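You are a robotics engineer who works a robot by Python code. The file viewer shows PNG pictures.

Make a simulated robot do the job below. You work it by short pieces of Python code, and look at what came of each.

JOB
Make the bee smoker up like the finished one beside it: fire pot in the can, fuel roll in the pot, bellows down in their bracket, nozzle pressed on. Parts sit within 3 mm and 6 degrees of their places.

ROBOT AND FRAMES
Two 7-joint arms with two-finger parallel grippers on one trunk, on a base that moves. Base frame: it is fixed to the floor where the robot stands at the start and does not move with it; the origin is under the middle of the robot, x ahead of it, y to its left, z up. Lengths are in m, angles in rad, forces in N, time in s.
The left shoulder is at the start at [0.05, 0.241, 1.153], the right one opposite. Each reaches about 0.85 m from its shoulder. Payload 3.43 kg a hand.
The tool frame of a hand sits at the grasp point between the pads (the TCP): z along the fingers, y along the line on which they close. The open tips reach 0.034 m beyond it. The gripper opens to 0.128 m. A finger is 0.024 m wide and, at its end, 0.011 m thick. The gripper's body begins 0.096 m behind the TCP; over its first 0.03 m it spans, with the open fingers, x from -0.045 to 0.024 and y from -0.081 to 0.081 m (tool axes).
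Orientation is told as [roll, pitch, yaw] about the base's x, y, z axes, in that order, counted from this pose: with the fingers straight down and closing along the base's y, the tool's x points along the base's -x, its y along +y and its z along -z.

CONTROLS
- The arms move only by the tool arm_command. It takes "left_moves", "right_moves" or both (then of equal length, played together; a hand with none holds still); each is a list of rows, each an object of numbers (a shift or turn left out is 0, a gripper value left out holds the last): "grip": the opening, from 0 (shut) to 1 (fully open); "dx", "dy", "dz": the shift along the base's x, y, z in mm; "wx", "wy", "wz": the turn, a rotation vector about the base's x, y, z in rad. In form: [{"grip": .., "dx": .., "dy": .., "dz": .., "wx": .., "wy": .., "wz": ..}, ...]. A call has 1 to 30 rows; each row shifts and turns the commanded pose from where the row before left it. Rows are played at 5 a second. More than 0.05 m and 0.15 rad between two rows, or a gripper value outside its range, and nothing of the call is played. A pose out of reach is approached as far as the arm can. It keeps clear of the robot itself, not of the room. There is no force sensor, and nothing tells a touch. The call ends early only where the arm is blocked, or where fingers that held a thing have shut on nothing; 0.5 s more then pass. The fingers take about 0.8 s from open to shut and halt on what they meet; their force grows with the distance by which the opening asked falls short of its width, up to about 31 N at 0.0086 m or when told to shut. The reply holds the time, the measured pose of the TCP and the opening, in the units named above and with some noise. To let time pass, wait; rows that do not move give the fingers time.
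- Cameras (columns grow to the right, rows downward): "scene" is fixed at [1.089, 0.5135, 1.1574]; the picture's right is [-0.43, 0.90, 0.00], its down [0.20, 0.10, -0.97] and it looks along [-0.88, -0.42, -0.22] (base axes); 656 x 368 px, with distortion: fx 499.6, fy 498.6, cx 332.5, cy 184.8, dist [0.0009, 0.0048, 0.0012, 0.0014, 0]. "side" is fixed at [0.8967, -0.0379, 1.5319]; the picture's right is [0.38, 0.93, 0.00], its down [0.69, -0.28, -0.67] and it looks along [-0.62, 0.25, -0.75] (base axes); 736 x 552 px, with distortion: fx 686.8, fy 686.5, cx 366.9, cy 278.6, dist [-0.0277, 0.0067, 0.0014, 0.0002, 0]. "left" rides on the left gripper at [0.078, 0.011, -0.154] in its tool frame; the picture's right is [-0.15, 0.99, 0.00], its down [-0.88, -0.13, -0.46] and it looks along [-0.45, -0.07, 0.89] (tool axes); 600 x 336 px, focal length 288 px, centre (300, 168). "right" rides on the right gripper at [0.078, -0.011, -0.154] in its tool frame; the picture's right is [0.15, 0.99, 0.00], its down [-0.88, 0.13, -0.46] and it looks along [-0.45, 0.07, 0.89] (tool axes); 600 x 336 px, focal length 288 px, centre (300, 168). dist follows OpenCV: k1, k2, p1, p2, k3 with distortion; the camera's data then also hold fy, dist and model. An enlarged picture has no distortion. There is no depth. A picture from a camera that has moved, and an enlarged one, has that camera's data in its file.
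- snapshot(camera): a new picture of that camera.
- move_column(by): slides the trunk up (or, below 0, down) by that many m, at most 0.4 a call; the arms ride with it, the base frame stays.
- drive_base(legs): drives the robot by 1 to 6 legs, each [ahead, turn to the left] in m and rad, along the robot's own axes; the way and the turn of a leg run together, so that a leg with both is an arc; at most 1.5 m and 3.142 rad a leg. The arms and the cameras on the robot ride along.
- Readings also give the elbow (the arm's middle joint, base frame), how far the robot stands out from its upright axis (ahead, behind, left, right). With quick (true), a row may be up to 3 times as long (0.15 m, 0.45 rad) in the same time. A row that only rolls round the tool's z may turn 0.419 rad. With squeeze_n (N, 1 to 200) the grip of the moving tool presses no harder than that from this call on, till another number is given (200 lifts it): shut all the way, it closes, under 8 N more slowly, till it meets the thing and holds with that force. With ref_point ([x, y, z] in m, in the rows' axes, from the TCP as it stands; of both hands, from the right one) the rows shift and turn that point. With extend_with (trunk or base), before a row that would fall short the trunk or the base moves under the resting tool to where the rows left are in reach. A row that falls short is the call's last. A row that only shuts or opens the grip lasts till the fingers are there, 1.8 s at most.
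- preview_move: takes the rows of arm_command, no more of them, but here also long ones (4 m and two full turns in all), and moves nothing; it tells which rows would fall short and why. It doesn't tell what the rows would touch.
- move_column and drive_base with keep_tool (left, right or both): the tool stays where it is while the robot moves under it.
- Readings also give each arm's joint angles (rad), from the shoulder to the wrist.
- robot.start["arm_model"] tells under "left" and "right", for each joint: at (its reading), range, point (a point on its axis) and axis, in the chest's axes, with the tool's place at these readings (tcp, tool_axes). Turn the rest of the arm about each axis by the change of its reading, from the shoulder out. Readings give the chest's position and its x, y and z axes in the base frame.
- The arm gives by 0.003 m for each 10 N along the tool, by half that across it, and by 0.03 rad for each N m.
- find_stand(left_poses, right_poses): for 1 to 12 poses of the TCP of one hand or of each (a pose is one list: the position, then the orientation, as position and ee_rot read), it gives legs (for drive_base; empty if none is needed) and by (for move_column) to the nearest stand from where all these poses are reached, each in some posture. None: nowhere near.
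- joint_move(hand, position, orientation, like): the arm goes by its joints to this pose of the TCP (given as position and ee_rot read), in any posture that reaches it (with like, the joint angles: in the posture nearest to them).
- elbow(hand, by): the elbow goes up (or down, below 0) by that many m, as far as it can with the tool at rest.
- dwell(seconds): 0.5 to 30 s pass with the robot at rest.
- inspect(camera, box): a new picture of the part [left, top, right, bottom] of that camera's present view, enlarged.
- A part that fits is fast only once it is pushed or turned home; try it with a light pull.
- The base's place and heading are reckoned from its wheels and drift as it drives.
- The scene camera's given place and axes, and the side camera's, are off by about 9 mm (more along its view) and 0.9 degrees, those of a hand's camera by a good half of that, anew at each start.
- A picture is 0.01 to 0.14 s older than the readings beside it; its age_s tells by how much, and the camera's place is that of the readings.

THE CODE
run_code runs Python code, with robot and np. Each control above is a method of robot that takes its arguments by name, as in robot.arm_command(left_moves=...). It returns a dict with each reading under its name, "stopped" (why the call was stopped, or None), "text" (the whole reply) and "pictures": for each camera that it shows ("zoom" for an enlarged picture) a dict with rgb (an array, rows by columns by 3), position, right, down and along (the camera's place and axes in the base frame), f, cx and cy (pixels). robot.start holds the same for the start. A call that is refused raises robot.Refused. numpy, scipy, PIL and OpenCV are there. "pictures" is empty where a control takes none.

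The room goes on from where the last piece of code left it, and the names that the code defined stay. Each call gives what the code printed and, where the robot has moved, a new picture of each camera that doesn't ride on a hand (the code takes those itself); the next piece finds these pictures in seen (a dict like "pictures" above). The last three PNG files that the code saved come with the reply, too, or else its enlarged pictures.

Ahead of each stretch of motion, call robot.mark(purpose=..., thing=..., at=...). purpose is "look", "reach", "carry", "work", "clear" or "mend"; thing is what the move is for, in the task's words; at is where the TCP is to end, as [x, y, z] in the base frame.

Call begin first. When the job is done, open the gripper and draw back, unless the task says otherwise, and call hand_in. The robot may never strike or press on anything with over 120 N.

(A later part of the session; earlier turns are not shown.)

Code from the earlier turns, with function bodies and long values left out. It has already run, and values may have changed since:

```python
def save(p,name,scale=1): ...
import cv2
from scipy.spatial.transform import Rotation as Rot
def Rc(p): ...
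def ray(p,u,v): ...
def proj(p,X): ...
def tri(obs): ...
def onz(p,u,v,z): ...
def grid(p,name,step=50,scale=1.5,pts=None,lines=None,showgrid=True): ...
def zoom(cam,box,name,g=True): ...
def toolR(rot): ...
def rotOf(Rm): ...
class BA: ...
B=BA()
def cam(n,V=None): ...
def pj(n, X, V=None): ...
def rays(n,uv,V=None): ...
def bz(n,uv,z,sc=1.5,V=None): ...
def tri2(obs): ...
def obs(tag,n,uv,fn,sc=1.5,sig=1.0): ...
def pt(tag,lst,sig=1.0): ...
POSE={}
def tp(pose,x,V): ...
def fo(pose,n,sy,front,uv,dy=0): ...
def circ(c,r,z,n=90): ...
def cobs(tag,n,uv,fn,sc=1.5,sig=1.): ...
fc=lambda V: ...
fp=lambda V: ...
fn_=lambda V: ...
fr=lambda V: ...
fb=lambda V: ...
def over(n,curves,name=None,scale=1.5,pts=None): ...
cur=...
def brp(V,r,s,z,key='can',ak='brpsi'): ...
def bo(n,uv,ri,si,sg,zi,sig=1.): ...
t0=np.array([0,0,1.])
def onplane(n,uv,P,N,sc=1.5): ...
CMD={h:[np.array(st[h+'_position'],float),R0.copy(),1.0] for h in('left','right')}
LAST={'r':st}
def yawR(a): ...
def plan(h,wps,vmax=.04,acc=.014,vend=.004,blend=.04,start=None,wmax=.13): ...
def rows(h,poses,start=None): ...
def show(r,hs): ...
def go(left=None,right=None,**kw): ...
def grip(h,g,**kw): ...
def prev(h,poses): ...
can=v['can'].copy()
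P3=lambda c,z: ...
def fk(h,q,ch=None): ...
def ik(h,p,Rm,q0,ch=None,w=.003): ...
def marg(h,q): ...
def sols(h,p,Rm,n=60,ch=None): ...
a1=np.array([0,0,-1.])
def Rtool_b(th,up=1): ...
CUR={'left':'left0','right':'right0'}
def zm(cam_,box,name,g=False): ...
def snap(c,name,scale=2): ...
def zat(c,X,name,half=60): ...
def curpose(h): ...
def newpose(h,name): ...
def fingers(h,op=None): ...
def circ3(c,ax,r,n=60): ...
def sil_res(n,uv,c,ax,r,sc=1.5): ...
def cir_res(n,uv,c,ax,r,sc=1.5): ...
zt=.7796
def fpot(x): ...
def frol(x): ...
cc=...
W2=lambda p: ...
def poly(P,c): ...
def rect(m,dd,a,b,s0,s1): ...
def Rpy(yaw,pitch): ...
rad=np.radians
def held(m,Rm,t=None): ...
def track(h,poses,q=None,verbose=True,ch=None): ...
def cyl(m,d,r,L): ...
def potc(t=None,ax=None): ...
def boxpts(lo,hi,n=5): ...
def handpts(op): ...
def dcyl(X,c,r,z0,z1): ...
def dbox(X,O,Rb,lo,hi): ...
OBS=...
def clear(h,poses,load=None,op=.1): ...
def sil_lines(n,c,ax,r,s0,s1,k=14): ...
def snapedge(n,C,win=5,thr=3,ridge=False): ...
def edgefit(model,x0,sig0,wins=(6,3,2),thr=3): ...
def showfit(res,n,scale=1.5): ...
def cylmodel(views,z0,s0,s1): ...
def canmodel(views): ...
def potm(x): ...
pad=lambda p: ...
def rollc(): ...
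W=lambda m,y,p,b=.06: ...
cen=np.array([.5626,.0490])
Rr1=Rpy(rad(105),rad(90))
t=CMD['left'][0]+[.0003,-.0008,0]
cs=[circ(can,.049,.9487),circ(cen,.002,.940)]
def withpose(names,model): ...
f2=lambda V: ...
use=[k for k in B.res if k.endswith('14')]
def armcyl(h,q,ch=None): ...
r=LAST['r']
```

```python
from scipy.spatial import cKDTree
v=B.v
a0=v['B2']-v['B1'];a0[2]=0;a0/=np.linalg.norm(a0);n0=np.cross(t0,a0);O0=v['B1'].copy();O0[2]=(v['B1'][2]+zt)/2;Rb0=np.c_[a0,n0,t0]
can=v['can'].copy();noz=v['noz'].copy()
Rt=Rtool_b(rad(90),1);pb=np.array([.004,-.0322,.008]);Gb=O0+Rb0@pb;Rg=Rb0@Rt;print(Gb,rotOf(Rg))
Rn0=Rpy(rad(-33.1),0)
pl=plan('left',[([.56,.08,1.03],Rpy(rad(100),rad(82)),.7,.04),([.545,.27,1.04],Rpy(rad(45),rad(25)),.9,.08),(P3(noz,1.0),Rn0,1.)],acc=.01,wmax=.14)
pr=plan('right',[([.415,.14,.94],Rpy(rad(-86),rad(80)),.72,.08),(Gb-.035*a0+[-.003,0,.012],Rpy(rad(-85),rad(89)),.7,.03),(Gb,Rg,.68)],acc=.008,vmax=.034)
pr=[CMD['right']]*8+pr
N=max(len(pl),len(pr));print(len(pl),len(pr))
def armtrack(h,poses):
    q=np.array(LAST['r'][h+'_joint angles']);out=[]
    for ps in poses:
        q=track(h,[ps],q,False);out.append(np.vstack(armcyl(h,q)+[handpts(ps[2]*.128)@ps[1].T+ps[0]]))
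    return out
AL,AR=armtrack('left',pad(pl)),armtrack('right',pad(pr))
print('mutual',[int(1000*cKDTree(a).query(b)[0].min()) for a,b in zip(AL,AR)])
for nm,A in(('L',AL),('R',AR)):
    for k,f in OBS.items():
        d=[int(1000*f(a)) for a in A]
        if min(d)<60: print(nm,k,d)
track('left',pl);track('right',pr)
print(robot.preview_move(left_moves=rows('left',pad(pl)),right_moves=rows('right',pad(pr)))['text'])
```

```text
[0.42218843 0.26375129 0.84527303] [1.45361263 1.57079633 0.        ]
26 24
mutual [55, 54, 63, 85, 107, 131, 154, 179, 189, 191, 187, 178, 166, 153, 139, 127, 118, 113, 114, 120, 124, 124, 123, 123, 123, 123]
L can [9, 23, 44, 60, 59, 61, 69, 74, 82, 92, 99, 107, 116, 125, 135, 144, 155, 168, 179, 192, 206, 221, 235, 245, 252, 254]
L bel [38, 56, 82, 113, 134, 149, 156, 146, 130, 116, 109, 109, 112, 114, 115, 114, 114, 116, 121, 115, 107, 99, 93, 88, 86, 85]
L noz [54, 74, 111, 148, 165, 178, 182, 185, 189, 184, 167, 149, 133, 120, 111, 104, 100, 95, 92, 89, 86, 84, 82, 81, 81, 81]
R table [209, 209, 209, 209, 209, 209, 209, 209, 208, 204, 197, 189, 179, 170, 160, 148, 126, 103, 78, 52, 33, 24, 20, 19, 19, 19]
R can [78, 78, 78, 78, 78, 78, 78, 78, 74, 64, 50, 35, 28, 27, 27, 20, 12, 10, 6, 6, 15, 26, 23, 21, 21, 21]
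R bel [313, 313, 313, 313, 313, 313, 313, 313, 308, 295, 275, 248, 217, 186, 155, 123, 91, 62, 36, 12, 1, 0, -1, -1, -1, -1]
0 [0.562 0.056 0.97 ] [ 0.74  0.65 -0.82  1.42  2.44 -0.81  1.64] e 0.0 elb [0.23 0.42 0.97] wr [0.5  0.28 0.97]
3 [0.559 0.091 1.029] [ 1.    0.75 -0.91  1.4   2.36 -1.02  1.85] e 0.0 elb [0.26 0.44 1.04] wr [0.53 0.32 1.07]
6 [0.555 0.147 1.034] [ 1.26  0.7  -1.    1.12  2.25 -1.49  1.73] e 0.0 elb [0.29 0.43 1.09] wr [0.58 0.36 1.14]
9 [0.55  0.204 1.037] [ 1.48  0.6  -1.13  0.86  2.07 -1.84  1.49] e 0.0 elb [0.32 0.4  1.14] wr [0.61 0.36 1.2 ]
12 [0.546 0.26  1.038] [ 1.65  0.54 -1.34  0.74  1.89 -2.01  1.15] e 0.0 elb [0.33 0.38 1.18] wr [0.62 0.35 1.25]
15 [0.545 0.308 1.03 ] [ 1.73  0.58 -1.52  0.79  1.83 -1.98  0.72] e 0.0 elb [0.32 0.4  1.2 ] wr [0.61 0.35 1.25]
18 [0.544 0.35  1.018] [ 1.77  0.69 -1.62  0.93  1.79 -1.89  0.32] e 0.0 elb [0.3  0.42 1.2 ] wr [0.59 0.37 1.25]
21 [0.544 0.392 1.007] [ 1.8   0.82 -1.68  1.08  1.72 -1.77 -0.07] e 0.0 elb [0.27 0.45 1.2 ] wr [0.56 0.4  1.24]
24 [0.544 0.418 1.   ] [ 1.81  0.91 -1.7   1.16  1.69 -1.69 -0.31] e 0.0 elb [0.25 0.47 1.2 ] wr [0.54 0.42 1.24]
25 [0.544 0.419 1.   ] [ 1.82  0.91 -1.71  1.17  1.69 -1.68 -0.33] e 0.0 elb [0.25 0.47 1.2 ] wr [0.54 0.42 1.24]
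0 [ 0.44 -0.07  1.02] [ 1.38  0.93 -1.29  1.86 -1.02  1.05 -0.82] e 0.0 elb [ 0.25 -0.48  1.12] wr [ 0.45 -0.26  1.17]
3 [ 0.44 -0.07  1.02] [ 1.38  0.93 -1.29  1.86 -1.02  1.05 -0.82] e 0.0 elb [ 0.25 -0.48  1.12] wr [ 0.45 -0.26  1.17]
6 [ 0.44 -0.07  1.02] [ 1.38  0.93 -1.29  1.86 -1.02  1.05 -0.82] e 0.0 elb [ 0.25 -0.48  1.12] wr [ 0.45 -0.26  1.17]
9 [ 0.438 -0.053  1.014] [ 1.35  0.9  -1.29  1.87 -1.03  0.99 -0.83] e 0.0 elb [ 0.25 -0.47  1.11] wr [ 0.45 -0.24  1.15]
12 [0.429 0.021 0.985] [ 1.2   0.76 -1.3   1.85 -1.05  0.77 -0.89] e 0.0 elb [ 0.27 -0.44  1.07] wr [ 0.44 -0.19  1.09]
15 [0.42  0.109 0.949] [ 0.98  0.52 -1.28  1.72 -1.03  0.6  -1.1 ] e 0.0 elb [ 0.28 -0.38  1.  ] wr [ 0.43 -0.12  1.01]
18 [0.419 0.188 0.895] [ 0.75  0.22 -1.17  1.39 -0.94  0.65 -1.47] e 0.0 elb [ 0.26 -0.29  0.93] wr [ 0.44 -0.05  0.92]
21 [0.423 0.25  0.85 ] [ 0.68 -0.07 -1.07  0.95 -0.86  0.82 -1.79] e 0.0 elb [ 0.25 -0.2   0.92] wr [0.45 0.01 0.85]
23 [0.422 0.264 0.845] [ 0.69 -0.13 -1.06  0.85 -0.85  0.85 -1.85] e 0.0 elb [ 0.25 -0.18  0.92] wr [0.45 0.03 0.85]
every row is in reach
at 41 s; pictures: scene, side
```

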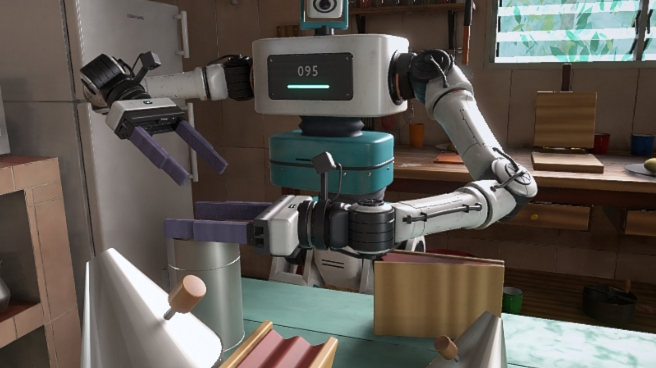

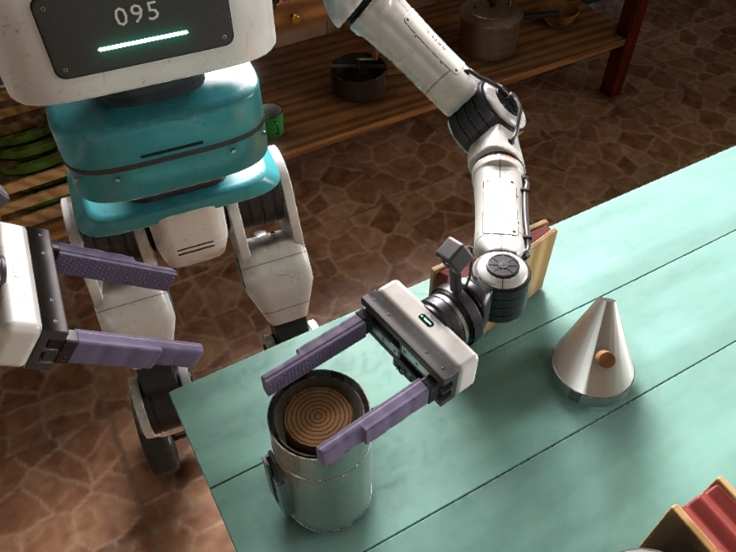

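```python
OBS['bel']=lambda X:min(dbox(X,O0,Rb0,[0,-.0645,-.058],[.183,0,.058]),dbox(X,O0,Rb0,[.064,0,-.015],[.149,.013,.015]))
pl=plan('left',[([.555,.08,1.03],Rpy(rad(100),rad(82)),.7,.04),([.505,.29,1.03],Rpy(rad(45),rad(22)),.9,.08),(P3(noz,1.0),Rn0,1.)],acc=.01,wmax=.14)
pr=plan('right',[([.405,.14,.945],Rpy(rad(-92),rad(78)),.72,.08),([.419,.228,.865],Rpy(rad(-88.5),rad(86)),.72,.025),(Gb,Rg,.7)],acc=.008,vmax=.034)
pr=[CMD['right']]*9+pr
N=max(len(pl),len(pr));print(len(pl),len(pr))
AL,AR=armtrack('left',pad(pl)),armtrack('right',pad(pr))
mu=[int(1000*cKDTree(a).query(b)[0].min()) for a,b in zip(AL,AR)];print(mu)
dc=[int(1000*OBS['can'](a)) for a in AR];db=[int(1000*OBS['bel'](a)) for a in AR];print(dc,db)
txt=robot.preview_move(left_moves=rows('left',pad(pl)),right_moves=rows('right',pad(pr)))['text'];print(txt)
if 'every row' in txt and min(dc)>=18 and min(db)>=7 and min(mu)>45:
    robot.mark(purpose='reach',thing='bellows',at=[float(x) for x in Gb])
    go(left=pl,right=pr)
    newpose('left','left16');newpose('right','right16')
    snap('right','r16',0);over('r16',[cc[-1],cc[-1]-[0,0,.1153]],scale=2)
    zat('side',Gb,'s16',130);over('s16',fingers('right')+[cc[-1]]+cur[:1])
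    snap('left','l16')
```

```text
26 25
[55, 54, 62, 86, 110, 134, 159, 179, 191, 200, 202, 199, 190, 176, 160, 144, 129, 118, 111, 111, 115, 119, 121, 122, 123, 123]
[78, 78, 78, 78, 78, 78, 78, 78, 78, 74, 65, 52, 38, 32, 33, 38, 37, 30, 29, 24, 19, 21, 28, 25, 22, 22] [314, 314, 314, 314, 314, 314, 314, 314, 314, 309, 296, 276, 248, 217, 186, 154, 123, 92, 64, 40, 16, 9, 10, 11, 12, 12]
every row is in reach
left [0.5436, 0.42, 1.0003] [-0.001, 0.0, -0.572] open 0.1269 err [0.  1.  0.3] [-0.0008  0.0005  0.0057] q [1.726, 0.913, -1.548, 1.161, 1.602, -1.744, -0.323] elbow [0.2533, 0.4723, 1.1858]
right [0.4201, 0.2611, 0.8455] [-2.338, 1.568, 2.491] open 0.0899 err [-2.1 -2.7  0.2] [ 0.0017  0.0022 -0.0006] q [0.66, -0.134, -1.014, 0.873, -0.913, 0.866, -1.817] elbow [0.2448, -0.1817, 0.9182]
t 46.7 stopped None chest [0.0003, -0.001, 1.1517] [0.0026, 0.0002, 0.0]
left16 [0.5437 0.4185 0.9989] [-0.0013  0.0005 -0.5743] vs cmd [ 0.1 -0.6 -1.1] [-0.0008  0.0011  0.0034]
right16 [0.4187 0.2622 0.844 ] [-1.8209  1.5659  3.0106] vs cmd [-3.5 -1.5 -1.3] [0.0006 0.0049 0.002 ]
at 47 s; pictures: scene, side, r16_o.png, s16_o.png, l16.png
```

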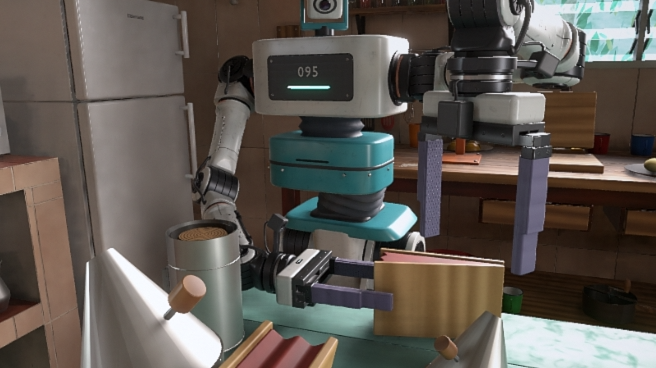

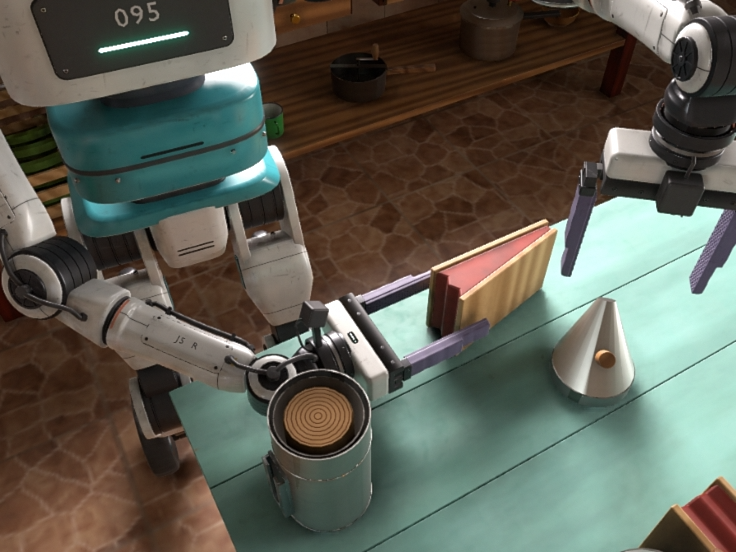

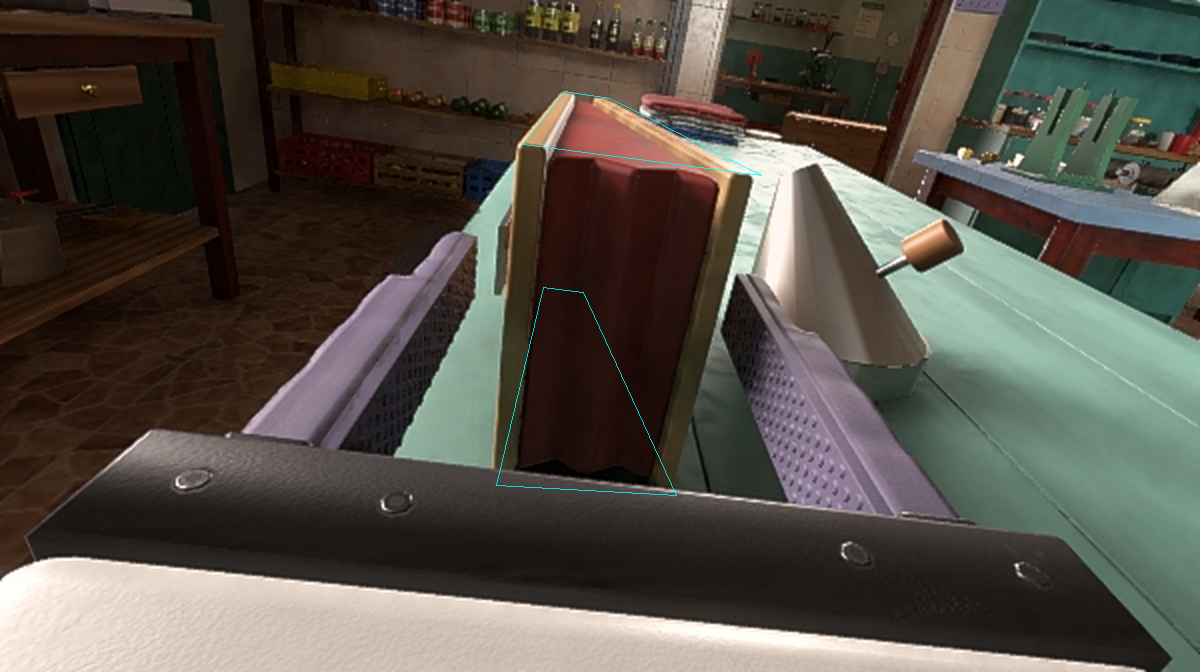

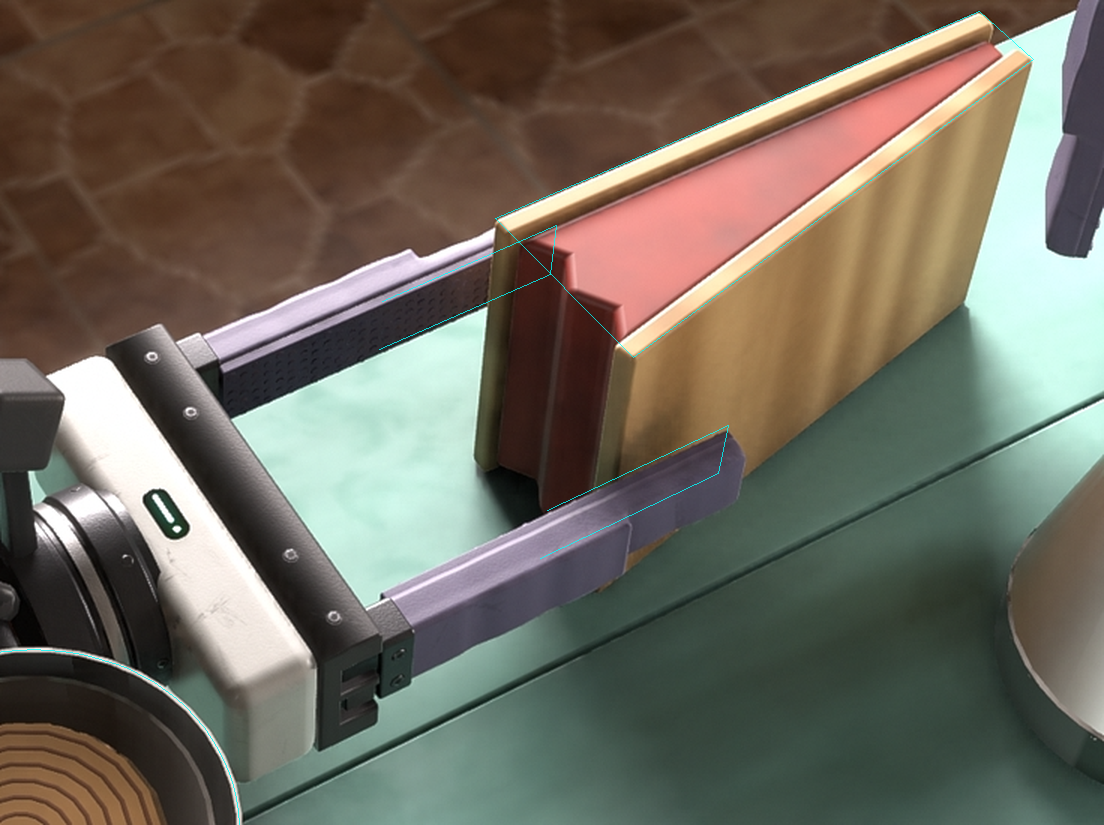

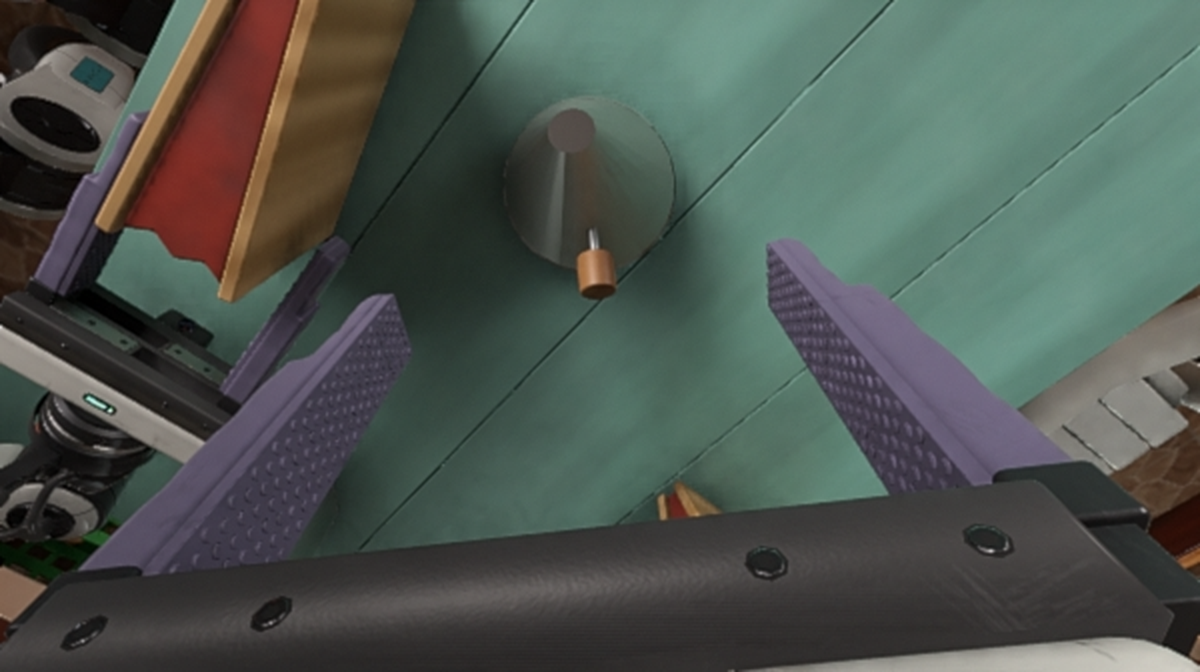

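```python
t=CMD['right'][0]+[.0015,.0015,0]
go(right=[[t,Rg,.7],[t,Rg,0.]])
zm('right',[170,35,450,245],'r17a')
if .058<LAST['r']['right_opening']<.067:
    go(right=plan('right',[(t+[-.002,-.002,.018],Rg,None)],acc=.006))
newpose('right','right17')
def seg(p,q,k=12,m=.06): return np.array(p)+np.outer(np.linspace(m,1-m,k),np.array(q)-np.array(p))
Hh=.0576
def beledges():
    E=[]
    for (a,n_),(a2,n2) in[((0,0),(.1814,0)),((.0051,-.0644),(.1822,-.0252))]:
        E.append(np.array([[a,n_,Hh],[a2,n2,Hh],[a2,n2,-Hh],[a,n_,-Hh],[a,n_,Hh]]))
    E.append(np.array([[.064,.0126,.015],[.141,.0126,.015],[.1488,.0126,.011],[.1488,.0126,-.011],[.141,.0126,-.015],[.064,.0126,-.015],[.064,.0126,.015]]))
    return E
def belpose():
    P,Q=POSE[CUR['right']];Rb=Q@Rt.T;return P-Rb@pb,Rb
def belc(O=None,Rb=None):
    if O is None:O,Rb=belpose()
    return [O+e@Rb.T for e in beledges()]
zm('right',[170,35,450,245],'r17');over('r17',belc());over('r17a',[])
zat('side',Gb+.07*a0,'s17',130);over('s17',belc())
```

```text
right [0.4221, 0.264, 0.8438] [-2.492, 1.567, 2.336] open 0.0649 err [-1.6 -1.3 -1.5] [ 0.0027  0.0026 -0.0016] q [0.667, -0.147, -1.009, 0.848, -0.909, 0.874, -1.827] elbow [0.2459, -0.1787, 0.9161]
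t 47.8 stopped None chest [0.0004, -0.001, 1.1517] [0.0026, 0.0002, 0.0]
right [0.4209, 0.2603, 0.8617] [-0.874, 1.568, -2.327] open 0.0649 err [-0.8 -3.  -1.6] [-0.002   0.0019  0.0006] q [0.677, -0.103, -1.031, 0.951, -0.929, 0.831, -1.745] elbow [0.2514, -0.191, 0.9199]
t 49.0 stopped None chest [0.0005, -0.0009, 1.1517] [0.0026, 0.0002, 0.0]
right17 [0.4204 0.2621 0.8618] [-1.3323  1.5664 -2.7845] vs cmd [-1.3 -1.1 -1.4] [-0.0015  0.0041  0.0015]
at 49 s; pictures: scene, side, r17_o.png, r17a_o.png, s17_o.png
```

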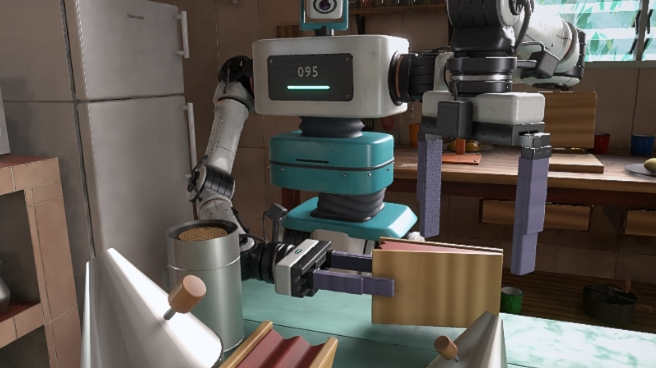

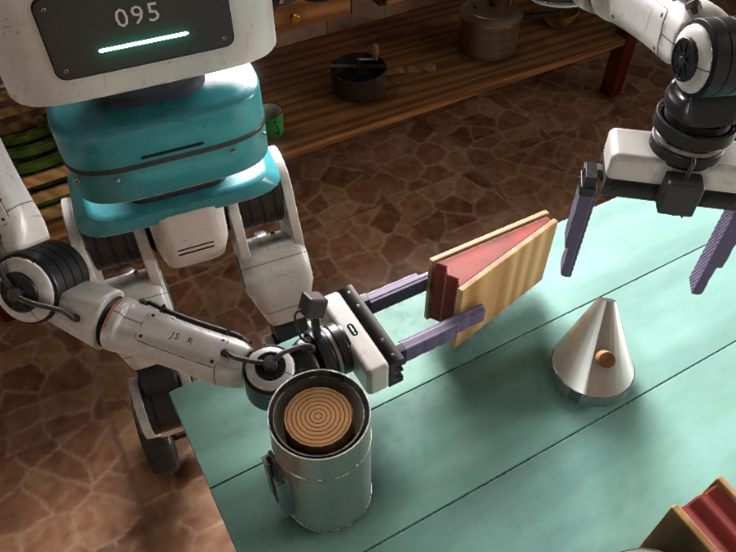

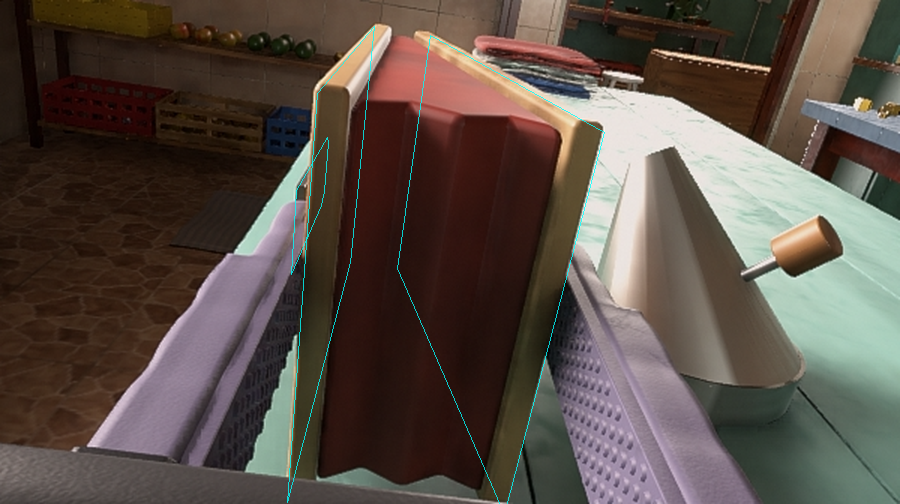

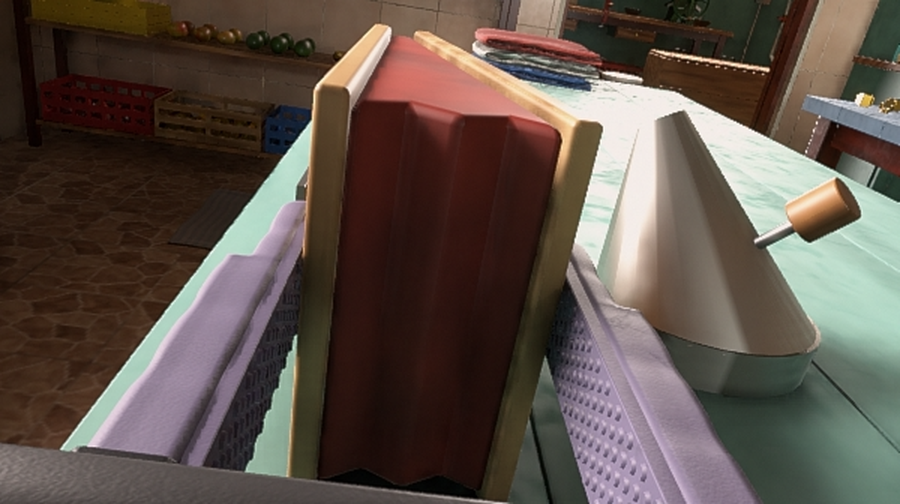

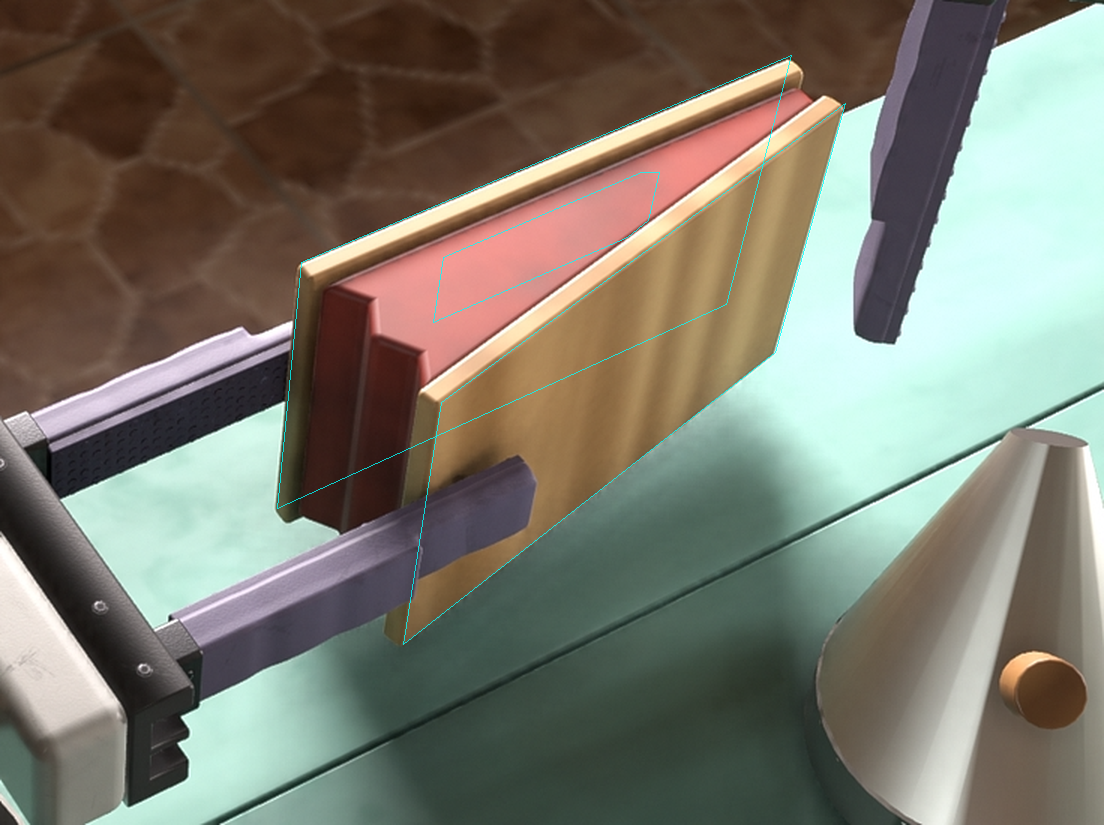

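```python
del OBS['bel']
psi=v['brpsi'][0]; eo=np.array([np.cos(psi),np.sin(psi),0]); n1=-eo;t1=np.cross(a1,n1);Rb1=np.c_[a1,n1,t1];Rg1=Rb1@Rt
br=v['br'].copy();print(br,np.degrees(psi))
rmid=(br[1]+br[2])/2+.01135
O1=P3(can,.9625)+eo*rmid
OBS['br']=lambda X:dbox(X,P3(can,0),np.c_[eo,t1,[0,0,1]],[.049,-.0186,.811],[.060,.0186,.893])
bl=np.vstack([boxpts([0,-.008,-Hh],[.182,0,Hh],9),boxpts([.064,0,-.015],[.149,.0126,.015],4)]+[seg(e[i],e[i+1],9,0) for e in beledges()[1:2] for i in range(4)])
belpts=(bl-pb)@Rt
hov=O1+Rb1@pb+[0,0,.087]+.004*eo
pr=plan('right',[([.395,.225,.985],Rpy(rad(-89),rad(78)),None,.06),([.42,.02,1.04],Rpy(rad(-120),rad(30)),None,.08),([.53,-.09,1.05],Rpy(rad(-163),rad(2)),None,.05),(hov,Rg1,None)],acc=.008,vmax=.036,wmax=.14)
print(len(pr));clear('right',pr,belpts,.065);track('right',pr)
dc=[int(1000*OBS['can'](a)) for a in armtrack('right',pr)];print(dc)
dl=np.array([OBS['can'](belpts@Q.T+p) for p,Q,g in pr])
txt=robot.preview_move(right_moves=rows('right',pr))['text'];print(txt)
if 'every row' in txt and min(dc)>=18 and dl[:-4].min()>.018:
    robot.mark(purpose='carry',thing='bellows',at=[float(x) for x in O1+Rb1@pb])
    go(right=pr)
    newpose('right','right18')
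    zm('right',[170,35,450,245],'r18');over('r18',belc())
    zat('side',hov-[0,0,.1],'s18',140);over('s18',belc())
    zat('scene',hov-[0,0,.1],'c18',130);over('c18',belc())
```

```text
[0.04913518 0.05279099 0.05758318 0.06020547 0.01858272 0.01596987 0.00712997 0.89343569 0.88837348 0.81129748] -80.52769214370657
23
hand table [43, 58, 80, 111, 150, 182, 191, 195, 200, 206, 212, 217, 221, 224, 226, 227, 230, 234, 235, 234, 233, 232, 232]
hand can [28, 33, 34, 34, 38, 63, 77, 91, 88, 76, 69, 69, 73, 77, 82, 85, 81, 79, 76, 69, 65, 64, 63]
load table [21, 30, 43, 62, 82, 92, 89, 81, 76, 72, 70, 70, 71, 73, 74, 77, 80, 84, 88, 89, 88, 88, 87]
load can [193, 189, 183, 176, 164, 143, 120, 101, 90, 89, 88, 72, 39, 10, -14, -25, -17, 7, 30, 23, 14, 9, 8]
load br [286, 282, 275, 267, 252, 229, 203, 180, 164, 156, 146, 133, 121, 95, 64, 31, 1, -4, 20, 15, 9, 8, 8]
0 [0.421 0.262 0.868] [ 0.68 -0.09 -1.04  0.99 -0.94  0.8  -1.72] e 0.0 elb [ 0.25 -0.2   0.92] wr [0.45 0.03 0.87]
3 [0.408 0.243 0.927] [ 0.83  0.11 -1.24  1.4  -1.08  0.52 -1.26] e 0.0 elb [ 0.28 -0.26  0.95] wr [0.42 0.01 0.95]
6 [0.401 0.179 0.997] [ 1.28  0.37 -1.46  1.87 -1.81  0.47  0.01] e 0.1 elb [ 0.33 -0.33  1.07] wr [ 0.38 -0.04  1.09]
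9 [0.411 0.095 1.02 ] [ 1.52  0.49 -1.43  2.03 -1.79  0.9   0.39] e 0.0 elb [ 0.33 -0.37  1.14] wr [ 0.36 -0.07  1.18]
12 [0.432 0.018 1.038] [ 1.72  0.51 -1.43  1.96 -1.59  1.25  0.52] e 0.0 elb [ 0.33 -0.38  1.2 ] wr [ 0.37 -0.08  1.24]
15 [ 0.478 -0.038  1.045] [ 1.8   0.46 -1.48  1.7  -1.46  1.49  0.62] e 0.0 elb [ 0.33 -0.36  1.22] wr [ 0.43 -0.08  1.27]
18 [ 0.535 -0.079  1.049] [ 1.83  0.31 -1.55  1.26 -1.39  1.7   0.66] e 0.0 elb [ 0.34 -0.32  1.23] wr [ 0.52 -0.08  1.28]
21 [ 0.585 -0.053  1.046] [ 1.82  0.05 -1.6   0.77 -1.39  1.74  0.56] e 0.0 elb [ 0.35 -0.24  1.23] wr [ 0.58 -0.05  1.28]
22 [ 0.588 -0.051  1.046] [ 1.82  0.03 -1.61  0.73 -1.38  1.74  0.55] e 0.0 elb [ 0.35 -0.23  1.23] wr [ 0.59 -0.05  1.28]
[27, 32, 34, 34, 37, 62, 76, 91, 111, 105, 96, 91, 86, 83, 82, 83, 84, 90, 92, 85, 79, 75, 74]
every row is in reach
at 49 s; pictures: scene, side
```

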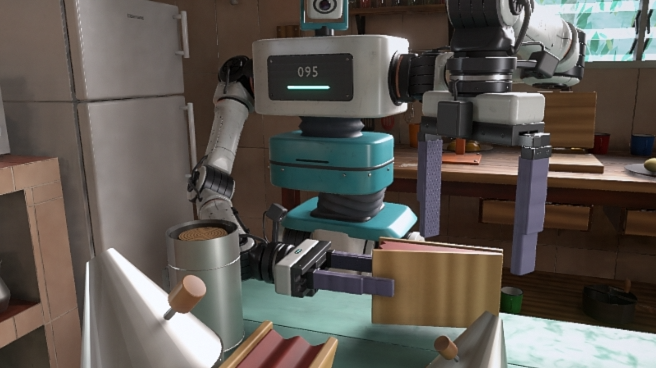

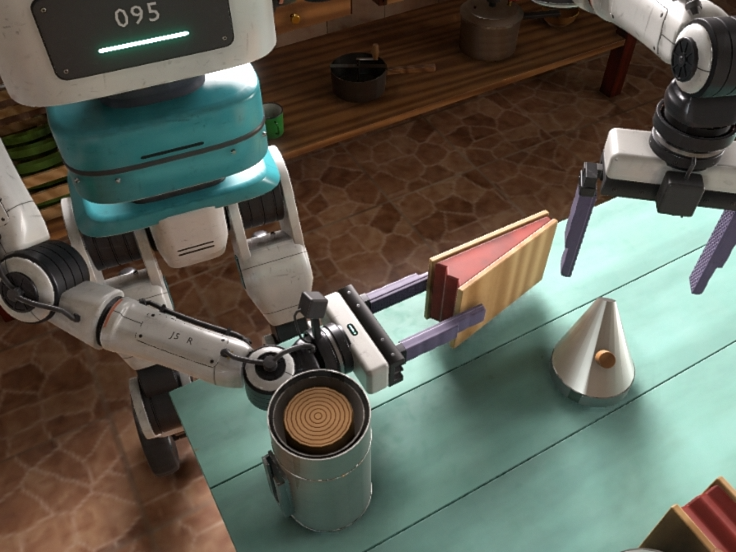

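```python
pr=plan('right',[([.395,.225,.985],Rpy(rad(-89),rad(76)),None,.06),([.41,.01,1.04],Rpy(rad(-130),rad(18)),None,.07),([.52,-.105,1.05],Rpy(rad(-168),rad(0)),None,.05),(hov,Rg1,None)],acc=.008,vmax=.036,wmax=.14,vend=.002)
dc=[int(1000*OBS['can'](a)) for a in armtrack('right',pr)];print(len(pr),dc)
dl=np.array([min(OBS['can'](belpts@Q.T+p),OBS['br'](belpts@Q.T+p)) for p,Q,g in pr]);print((dl*1000).round())
txt=robot.preview_move(right_moves=rows('right',pr))['text'];print(txt)
if 'every row' in txt and min(dc)>=18 and dl[:-4].min()>.018:
    robot.mark(purpose='carry',thing='bellows',at=[float(x) for x in O1+Rb1@pb])
    go(right=pr)
    newpose('right','right18')
    zm('right',[170,35,450,245],'r18');over('r18',belc())
    zat('side',hov-[0,0,.1],'s18',140);over('s18',belc())
    zat('scene',hov-[0,0,.1],'c18',130);over('c18',belc())
```

```text
24 [27, 32, 34, 34, 40, 67, 79, 92, 109, 118, 108, 102, 98, 95, 94, 94, 93, 97, 103, 95, 84, 78, 75, 74]
[193. 189. 183. 175. 163. 144. 125. 110. 102. 100. 103.  91.  67.  42.  22.   6.   6.  18.  29.  30.  15.   9.   8.   8.]
every row is in reach
at 49 s; pictures: scene, side
```

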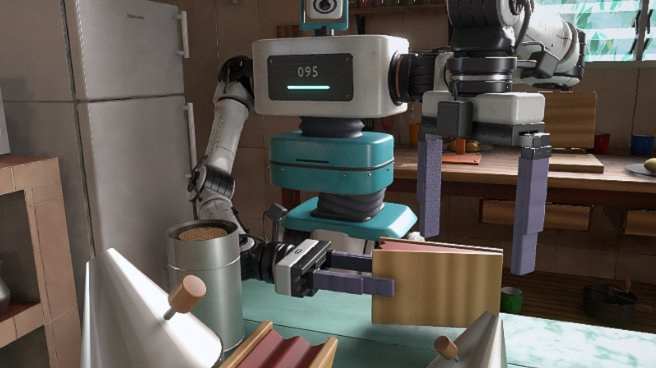

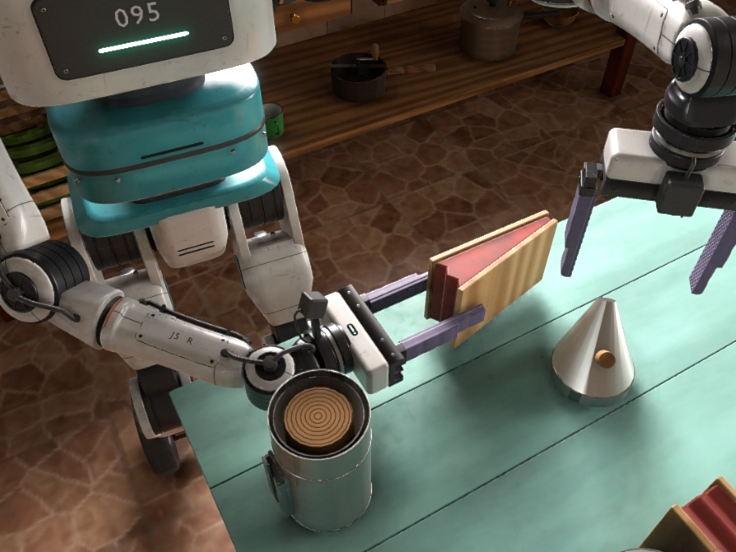

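```python
pr=plan('right',[([.395,.225,.985],Rpy(rad(-89),rad(76)),None,.06),([.405,-.02,1.04],Rpy(rad(-135),rad(14)),None,.07),([.52,-.11,1.05],Rpy(rad(-168),rad(0)),None,.05),(hov,Rg1,None)],acc=.008,vmax=.036,wmax=.14,vend=.002)
dc=[int(1000*OBS['can'](a)) for a in armtrack('right',pr)];print(len(pr),dc)
dl=np.array([min(OBS['can'](belpts@Q.T+p),OBS['br'](belpts@Q.T+p)) for p,Q,g in pr]);print((dl*1000).round())
txt=robot.preview_move(right_moves=rows('right',pr))['text'];print(txt)
if 'every row' in txt and min(dc)>=18 and dl[:-4].min()>.018:
    robot.mark(purpose='carry',thing='bellows',at=[float(x) for x in O1+Rb1@pb])
    go(right=pr)
    newpose('right','right18')
    zm('right',[170,35,450,245],'r18');over('r18',belc())
    zat('side',hov-[0,0,.1],'s18',140);over('s18',belc())
    zat('scene',hov-[0,0,.1],'c18',130);over('c18',belc())
```

```text
24 [27, 32, 34, 34, 40, 67, 79, 92, 109, 117, 109, 103, 101, 103, 105, 107, 104, 105, 107, 96, 84, 78, 75, 74]
[193. 189. 183. 175. 162. 143. 125. 111. 103. 102. 105.  87.  66.  48.  33.  25.  23.  28.  36.  31.  16.   9.   8.   8.]
every row is in reach
right [0.586, -0.0515, 1.0462] [-0.004, 0.001, -2.976] open 0.0649 err [-1.7 -0.6  0.7] [ 0.0041 -0.0003  0.0003] q [1.887, 0.023, -1.784, 0.735, -1.208, 1.669, 0.532] elbow [0.3455, -0.2276, 1.2446]
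t 54.3 stopped None chest [0.0001, 0.0, 1.152] [0.0026, 0.0002, 0.0]
right18 [ 0.5862 -0.0496  1.0452] [-0.0034  0.0019 -2.9773] vs cmd [-1.5  1.3 -0.3] [ 0.0037 -0.0013 -0.001 ]
at 54 s; pictures: scene, side, r18_o.png, s18_o.png, c18_o.png
```

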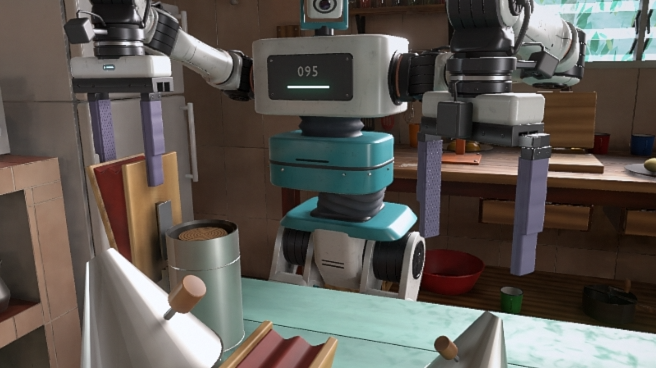

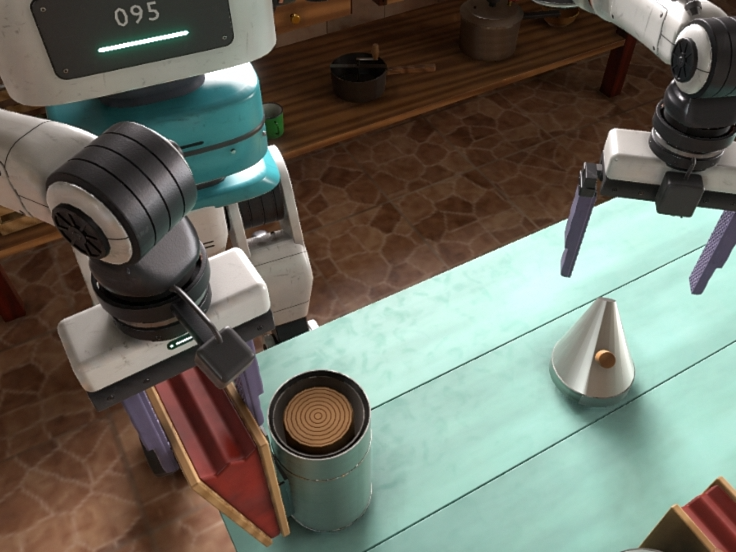

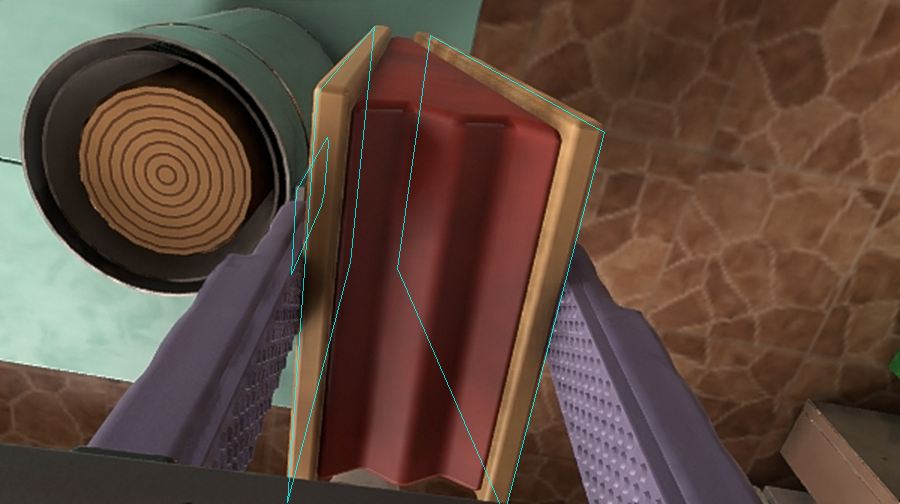

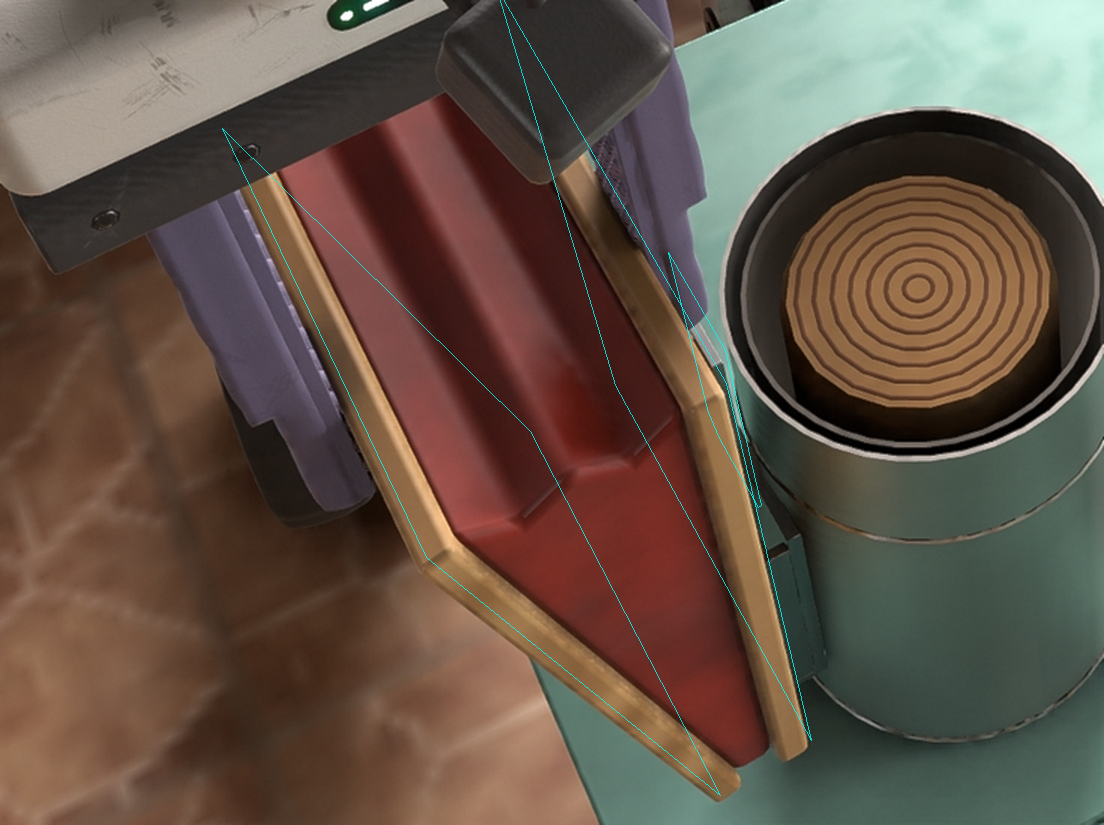

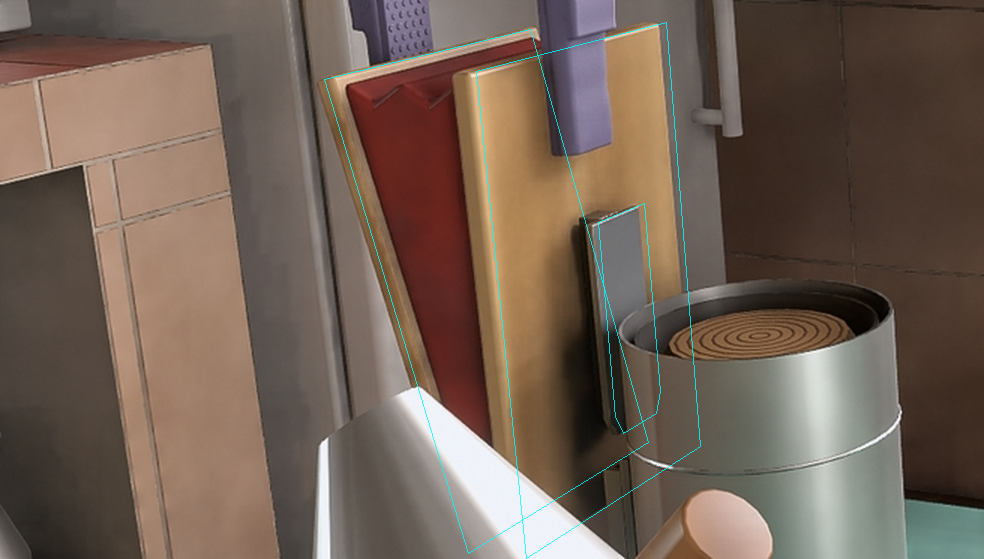

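```python
rho=.0012
fa=np.array([.1822-.0051,-.0252+.0644,0]);fa/=np.linalg.norm(fa);fnrm=np.array([fa[1],-fa[0],0])  # along and outward normal of the front board
F0=np.array([.0051,-.0646,0]);F1=np.array([.1822,-.0254,0]);ea,en,et=np.eye(3)
def redge(n,O,Rb,p,q,u,w,rr=rho,k=14):
    """edge p-q between faces with outward normals u,w; outline of the rounded edge"""
    P=O+(seg(p,q,k)-rr*(u+w))@Rb.T;o=cam(n)[0];m=np.cross(P[-1]-P[0],P[0]-o);m/=np.linalg.norm(m)
    if m@(Rb@(u+w))<0:m=-m
    return (n,P+rr*m)
def belmodel(O_,Rb_,sv,cv,ctg=None,amax=.13):
    def m(x):
        Rb=cv2.Rodrigues(x[3:].copy())[0]@Rb_;O=O_+x[:3];E=[];H=Hh*et
        for n in sv:
            E+=[redge(n,O,Rb,H,H+.181*ea,en,et),redge(n,O,Rb,H,.015*et,en,-ea),redge(n,O,Rb,F0+H,F0+.02*et,fnrm,-fa),redge(n,O,Rb,F0+H,F1+H,fnrm,et),
                redge(n,O,Rb,H-.008*en,H-.008*en+.181*ea,-en,et),redge(n,O,Rb,H+.1814*ea-.002*en,H+.1814*ea-.006*en,ea,et,k=4),redge(n,O,Rb,F1+H-.002*fnrm,F1+H-.006*fnrm,fa,et,k=4)]
        for n in cv:
            E+=[redge(n,O,Rb,H-.008*en,H-.008*en+amax*ea,-en,et),redge(n,O,Rb,-H,-H+(amax-.03)*ea,en,-et),redge(n,O,Rb,F0+H,F0+H+(amax-.01)*fa,fnrm,et),redge(n,O,Rb,F0+H,F0-H,fnrm,-fa),redge(n,O,Rb,H-.008*en,.012*et-.008*en,-en,-ea)]
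        return E
    return m
def belreport(O,Rb):
    F=np.c_[eo,t1,[0,0,1]];c=P3(can,0)
    for nm,a in(('tip',.1488),('top',.064)): print('tongue',nm,'r,t,z',((O+Rb@[a,.01135,0]-c)@F*1000).round(1),'slot r',round((br[1]+br[2])*500,1))
    print('rot err (eo,t1,z) mrad',(Rot.from_matrix(Rb@Rb1.T).as_rotvec()@F*1000).round(1))
def belfit(sv,cv,amax=.13,wins=(9,4,2)):
    O_,Rb_=belpose();x,res=edgefit(belmodel(O_,Rb_,sv,cv,amax=amax),np.zeros(6),np.array([.004]*3+[.02]*3),wins=wins)
    O,Rb=O_+x[:3],Rot.from_rotvec(x[3:]).as_matrix()@Rb_;belreport(O,Rb);return O,Rb,res
Ob,Rbb,res=belfit(['s18'],['c18'])
def brc():
    V=B.v;L=[]
    for z in(br[8],): L.append(np.array([brp(V,r_,s,z) for r_,s in[(br[3],br[6]),(br[2],br[6]),(br[2],br[5]),(br[1],br[5]),(br[1],-br[5]),(br[2],-br[5]),(br[2],-br[6]),(br[3],-br[6])]]))
    L.append(np.array([brp(V,br[3],br[4],br[9]),brp(V,br[3],br[4],br[8]),brp(V,br[1],br[4],br[8]),brp(V,br[1],br[4],br[7]),brp(V,br[0],br[4],br[7])]));return L
showfit(res,'s18')
X=P3(can,.915)+.055*eo
zat('side',X,'s18b',62);over('s18b',belc(Ob,Rbb)[2:]+brc())
zat('scene',X,'c18b',55);over('c18b',belc(Ob,Rbb)[2:]+brc())
```

```text
edges 131 median res 0.23 x [ 3.1 -0.7 -1.8 -3.8 12.5  2.5] sd [0.4 0.2 0.2 1.1 2.5 2.7]
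tongue tip r,t,z [ 58.6   0.1 898.7] slot r 55.2
tongue top r,t,z [ 58.8   1.  983.5] slot r 55.2
rot err (eo,t1,z) mrad [-11.    1.7   1.4]
at 54 s; pictures: s18_f.png, s18b_o.png, c18b_o.png
```

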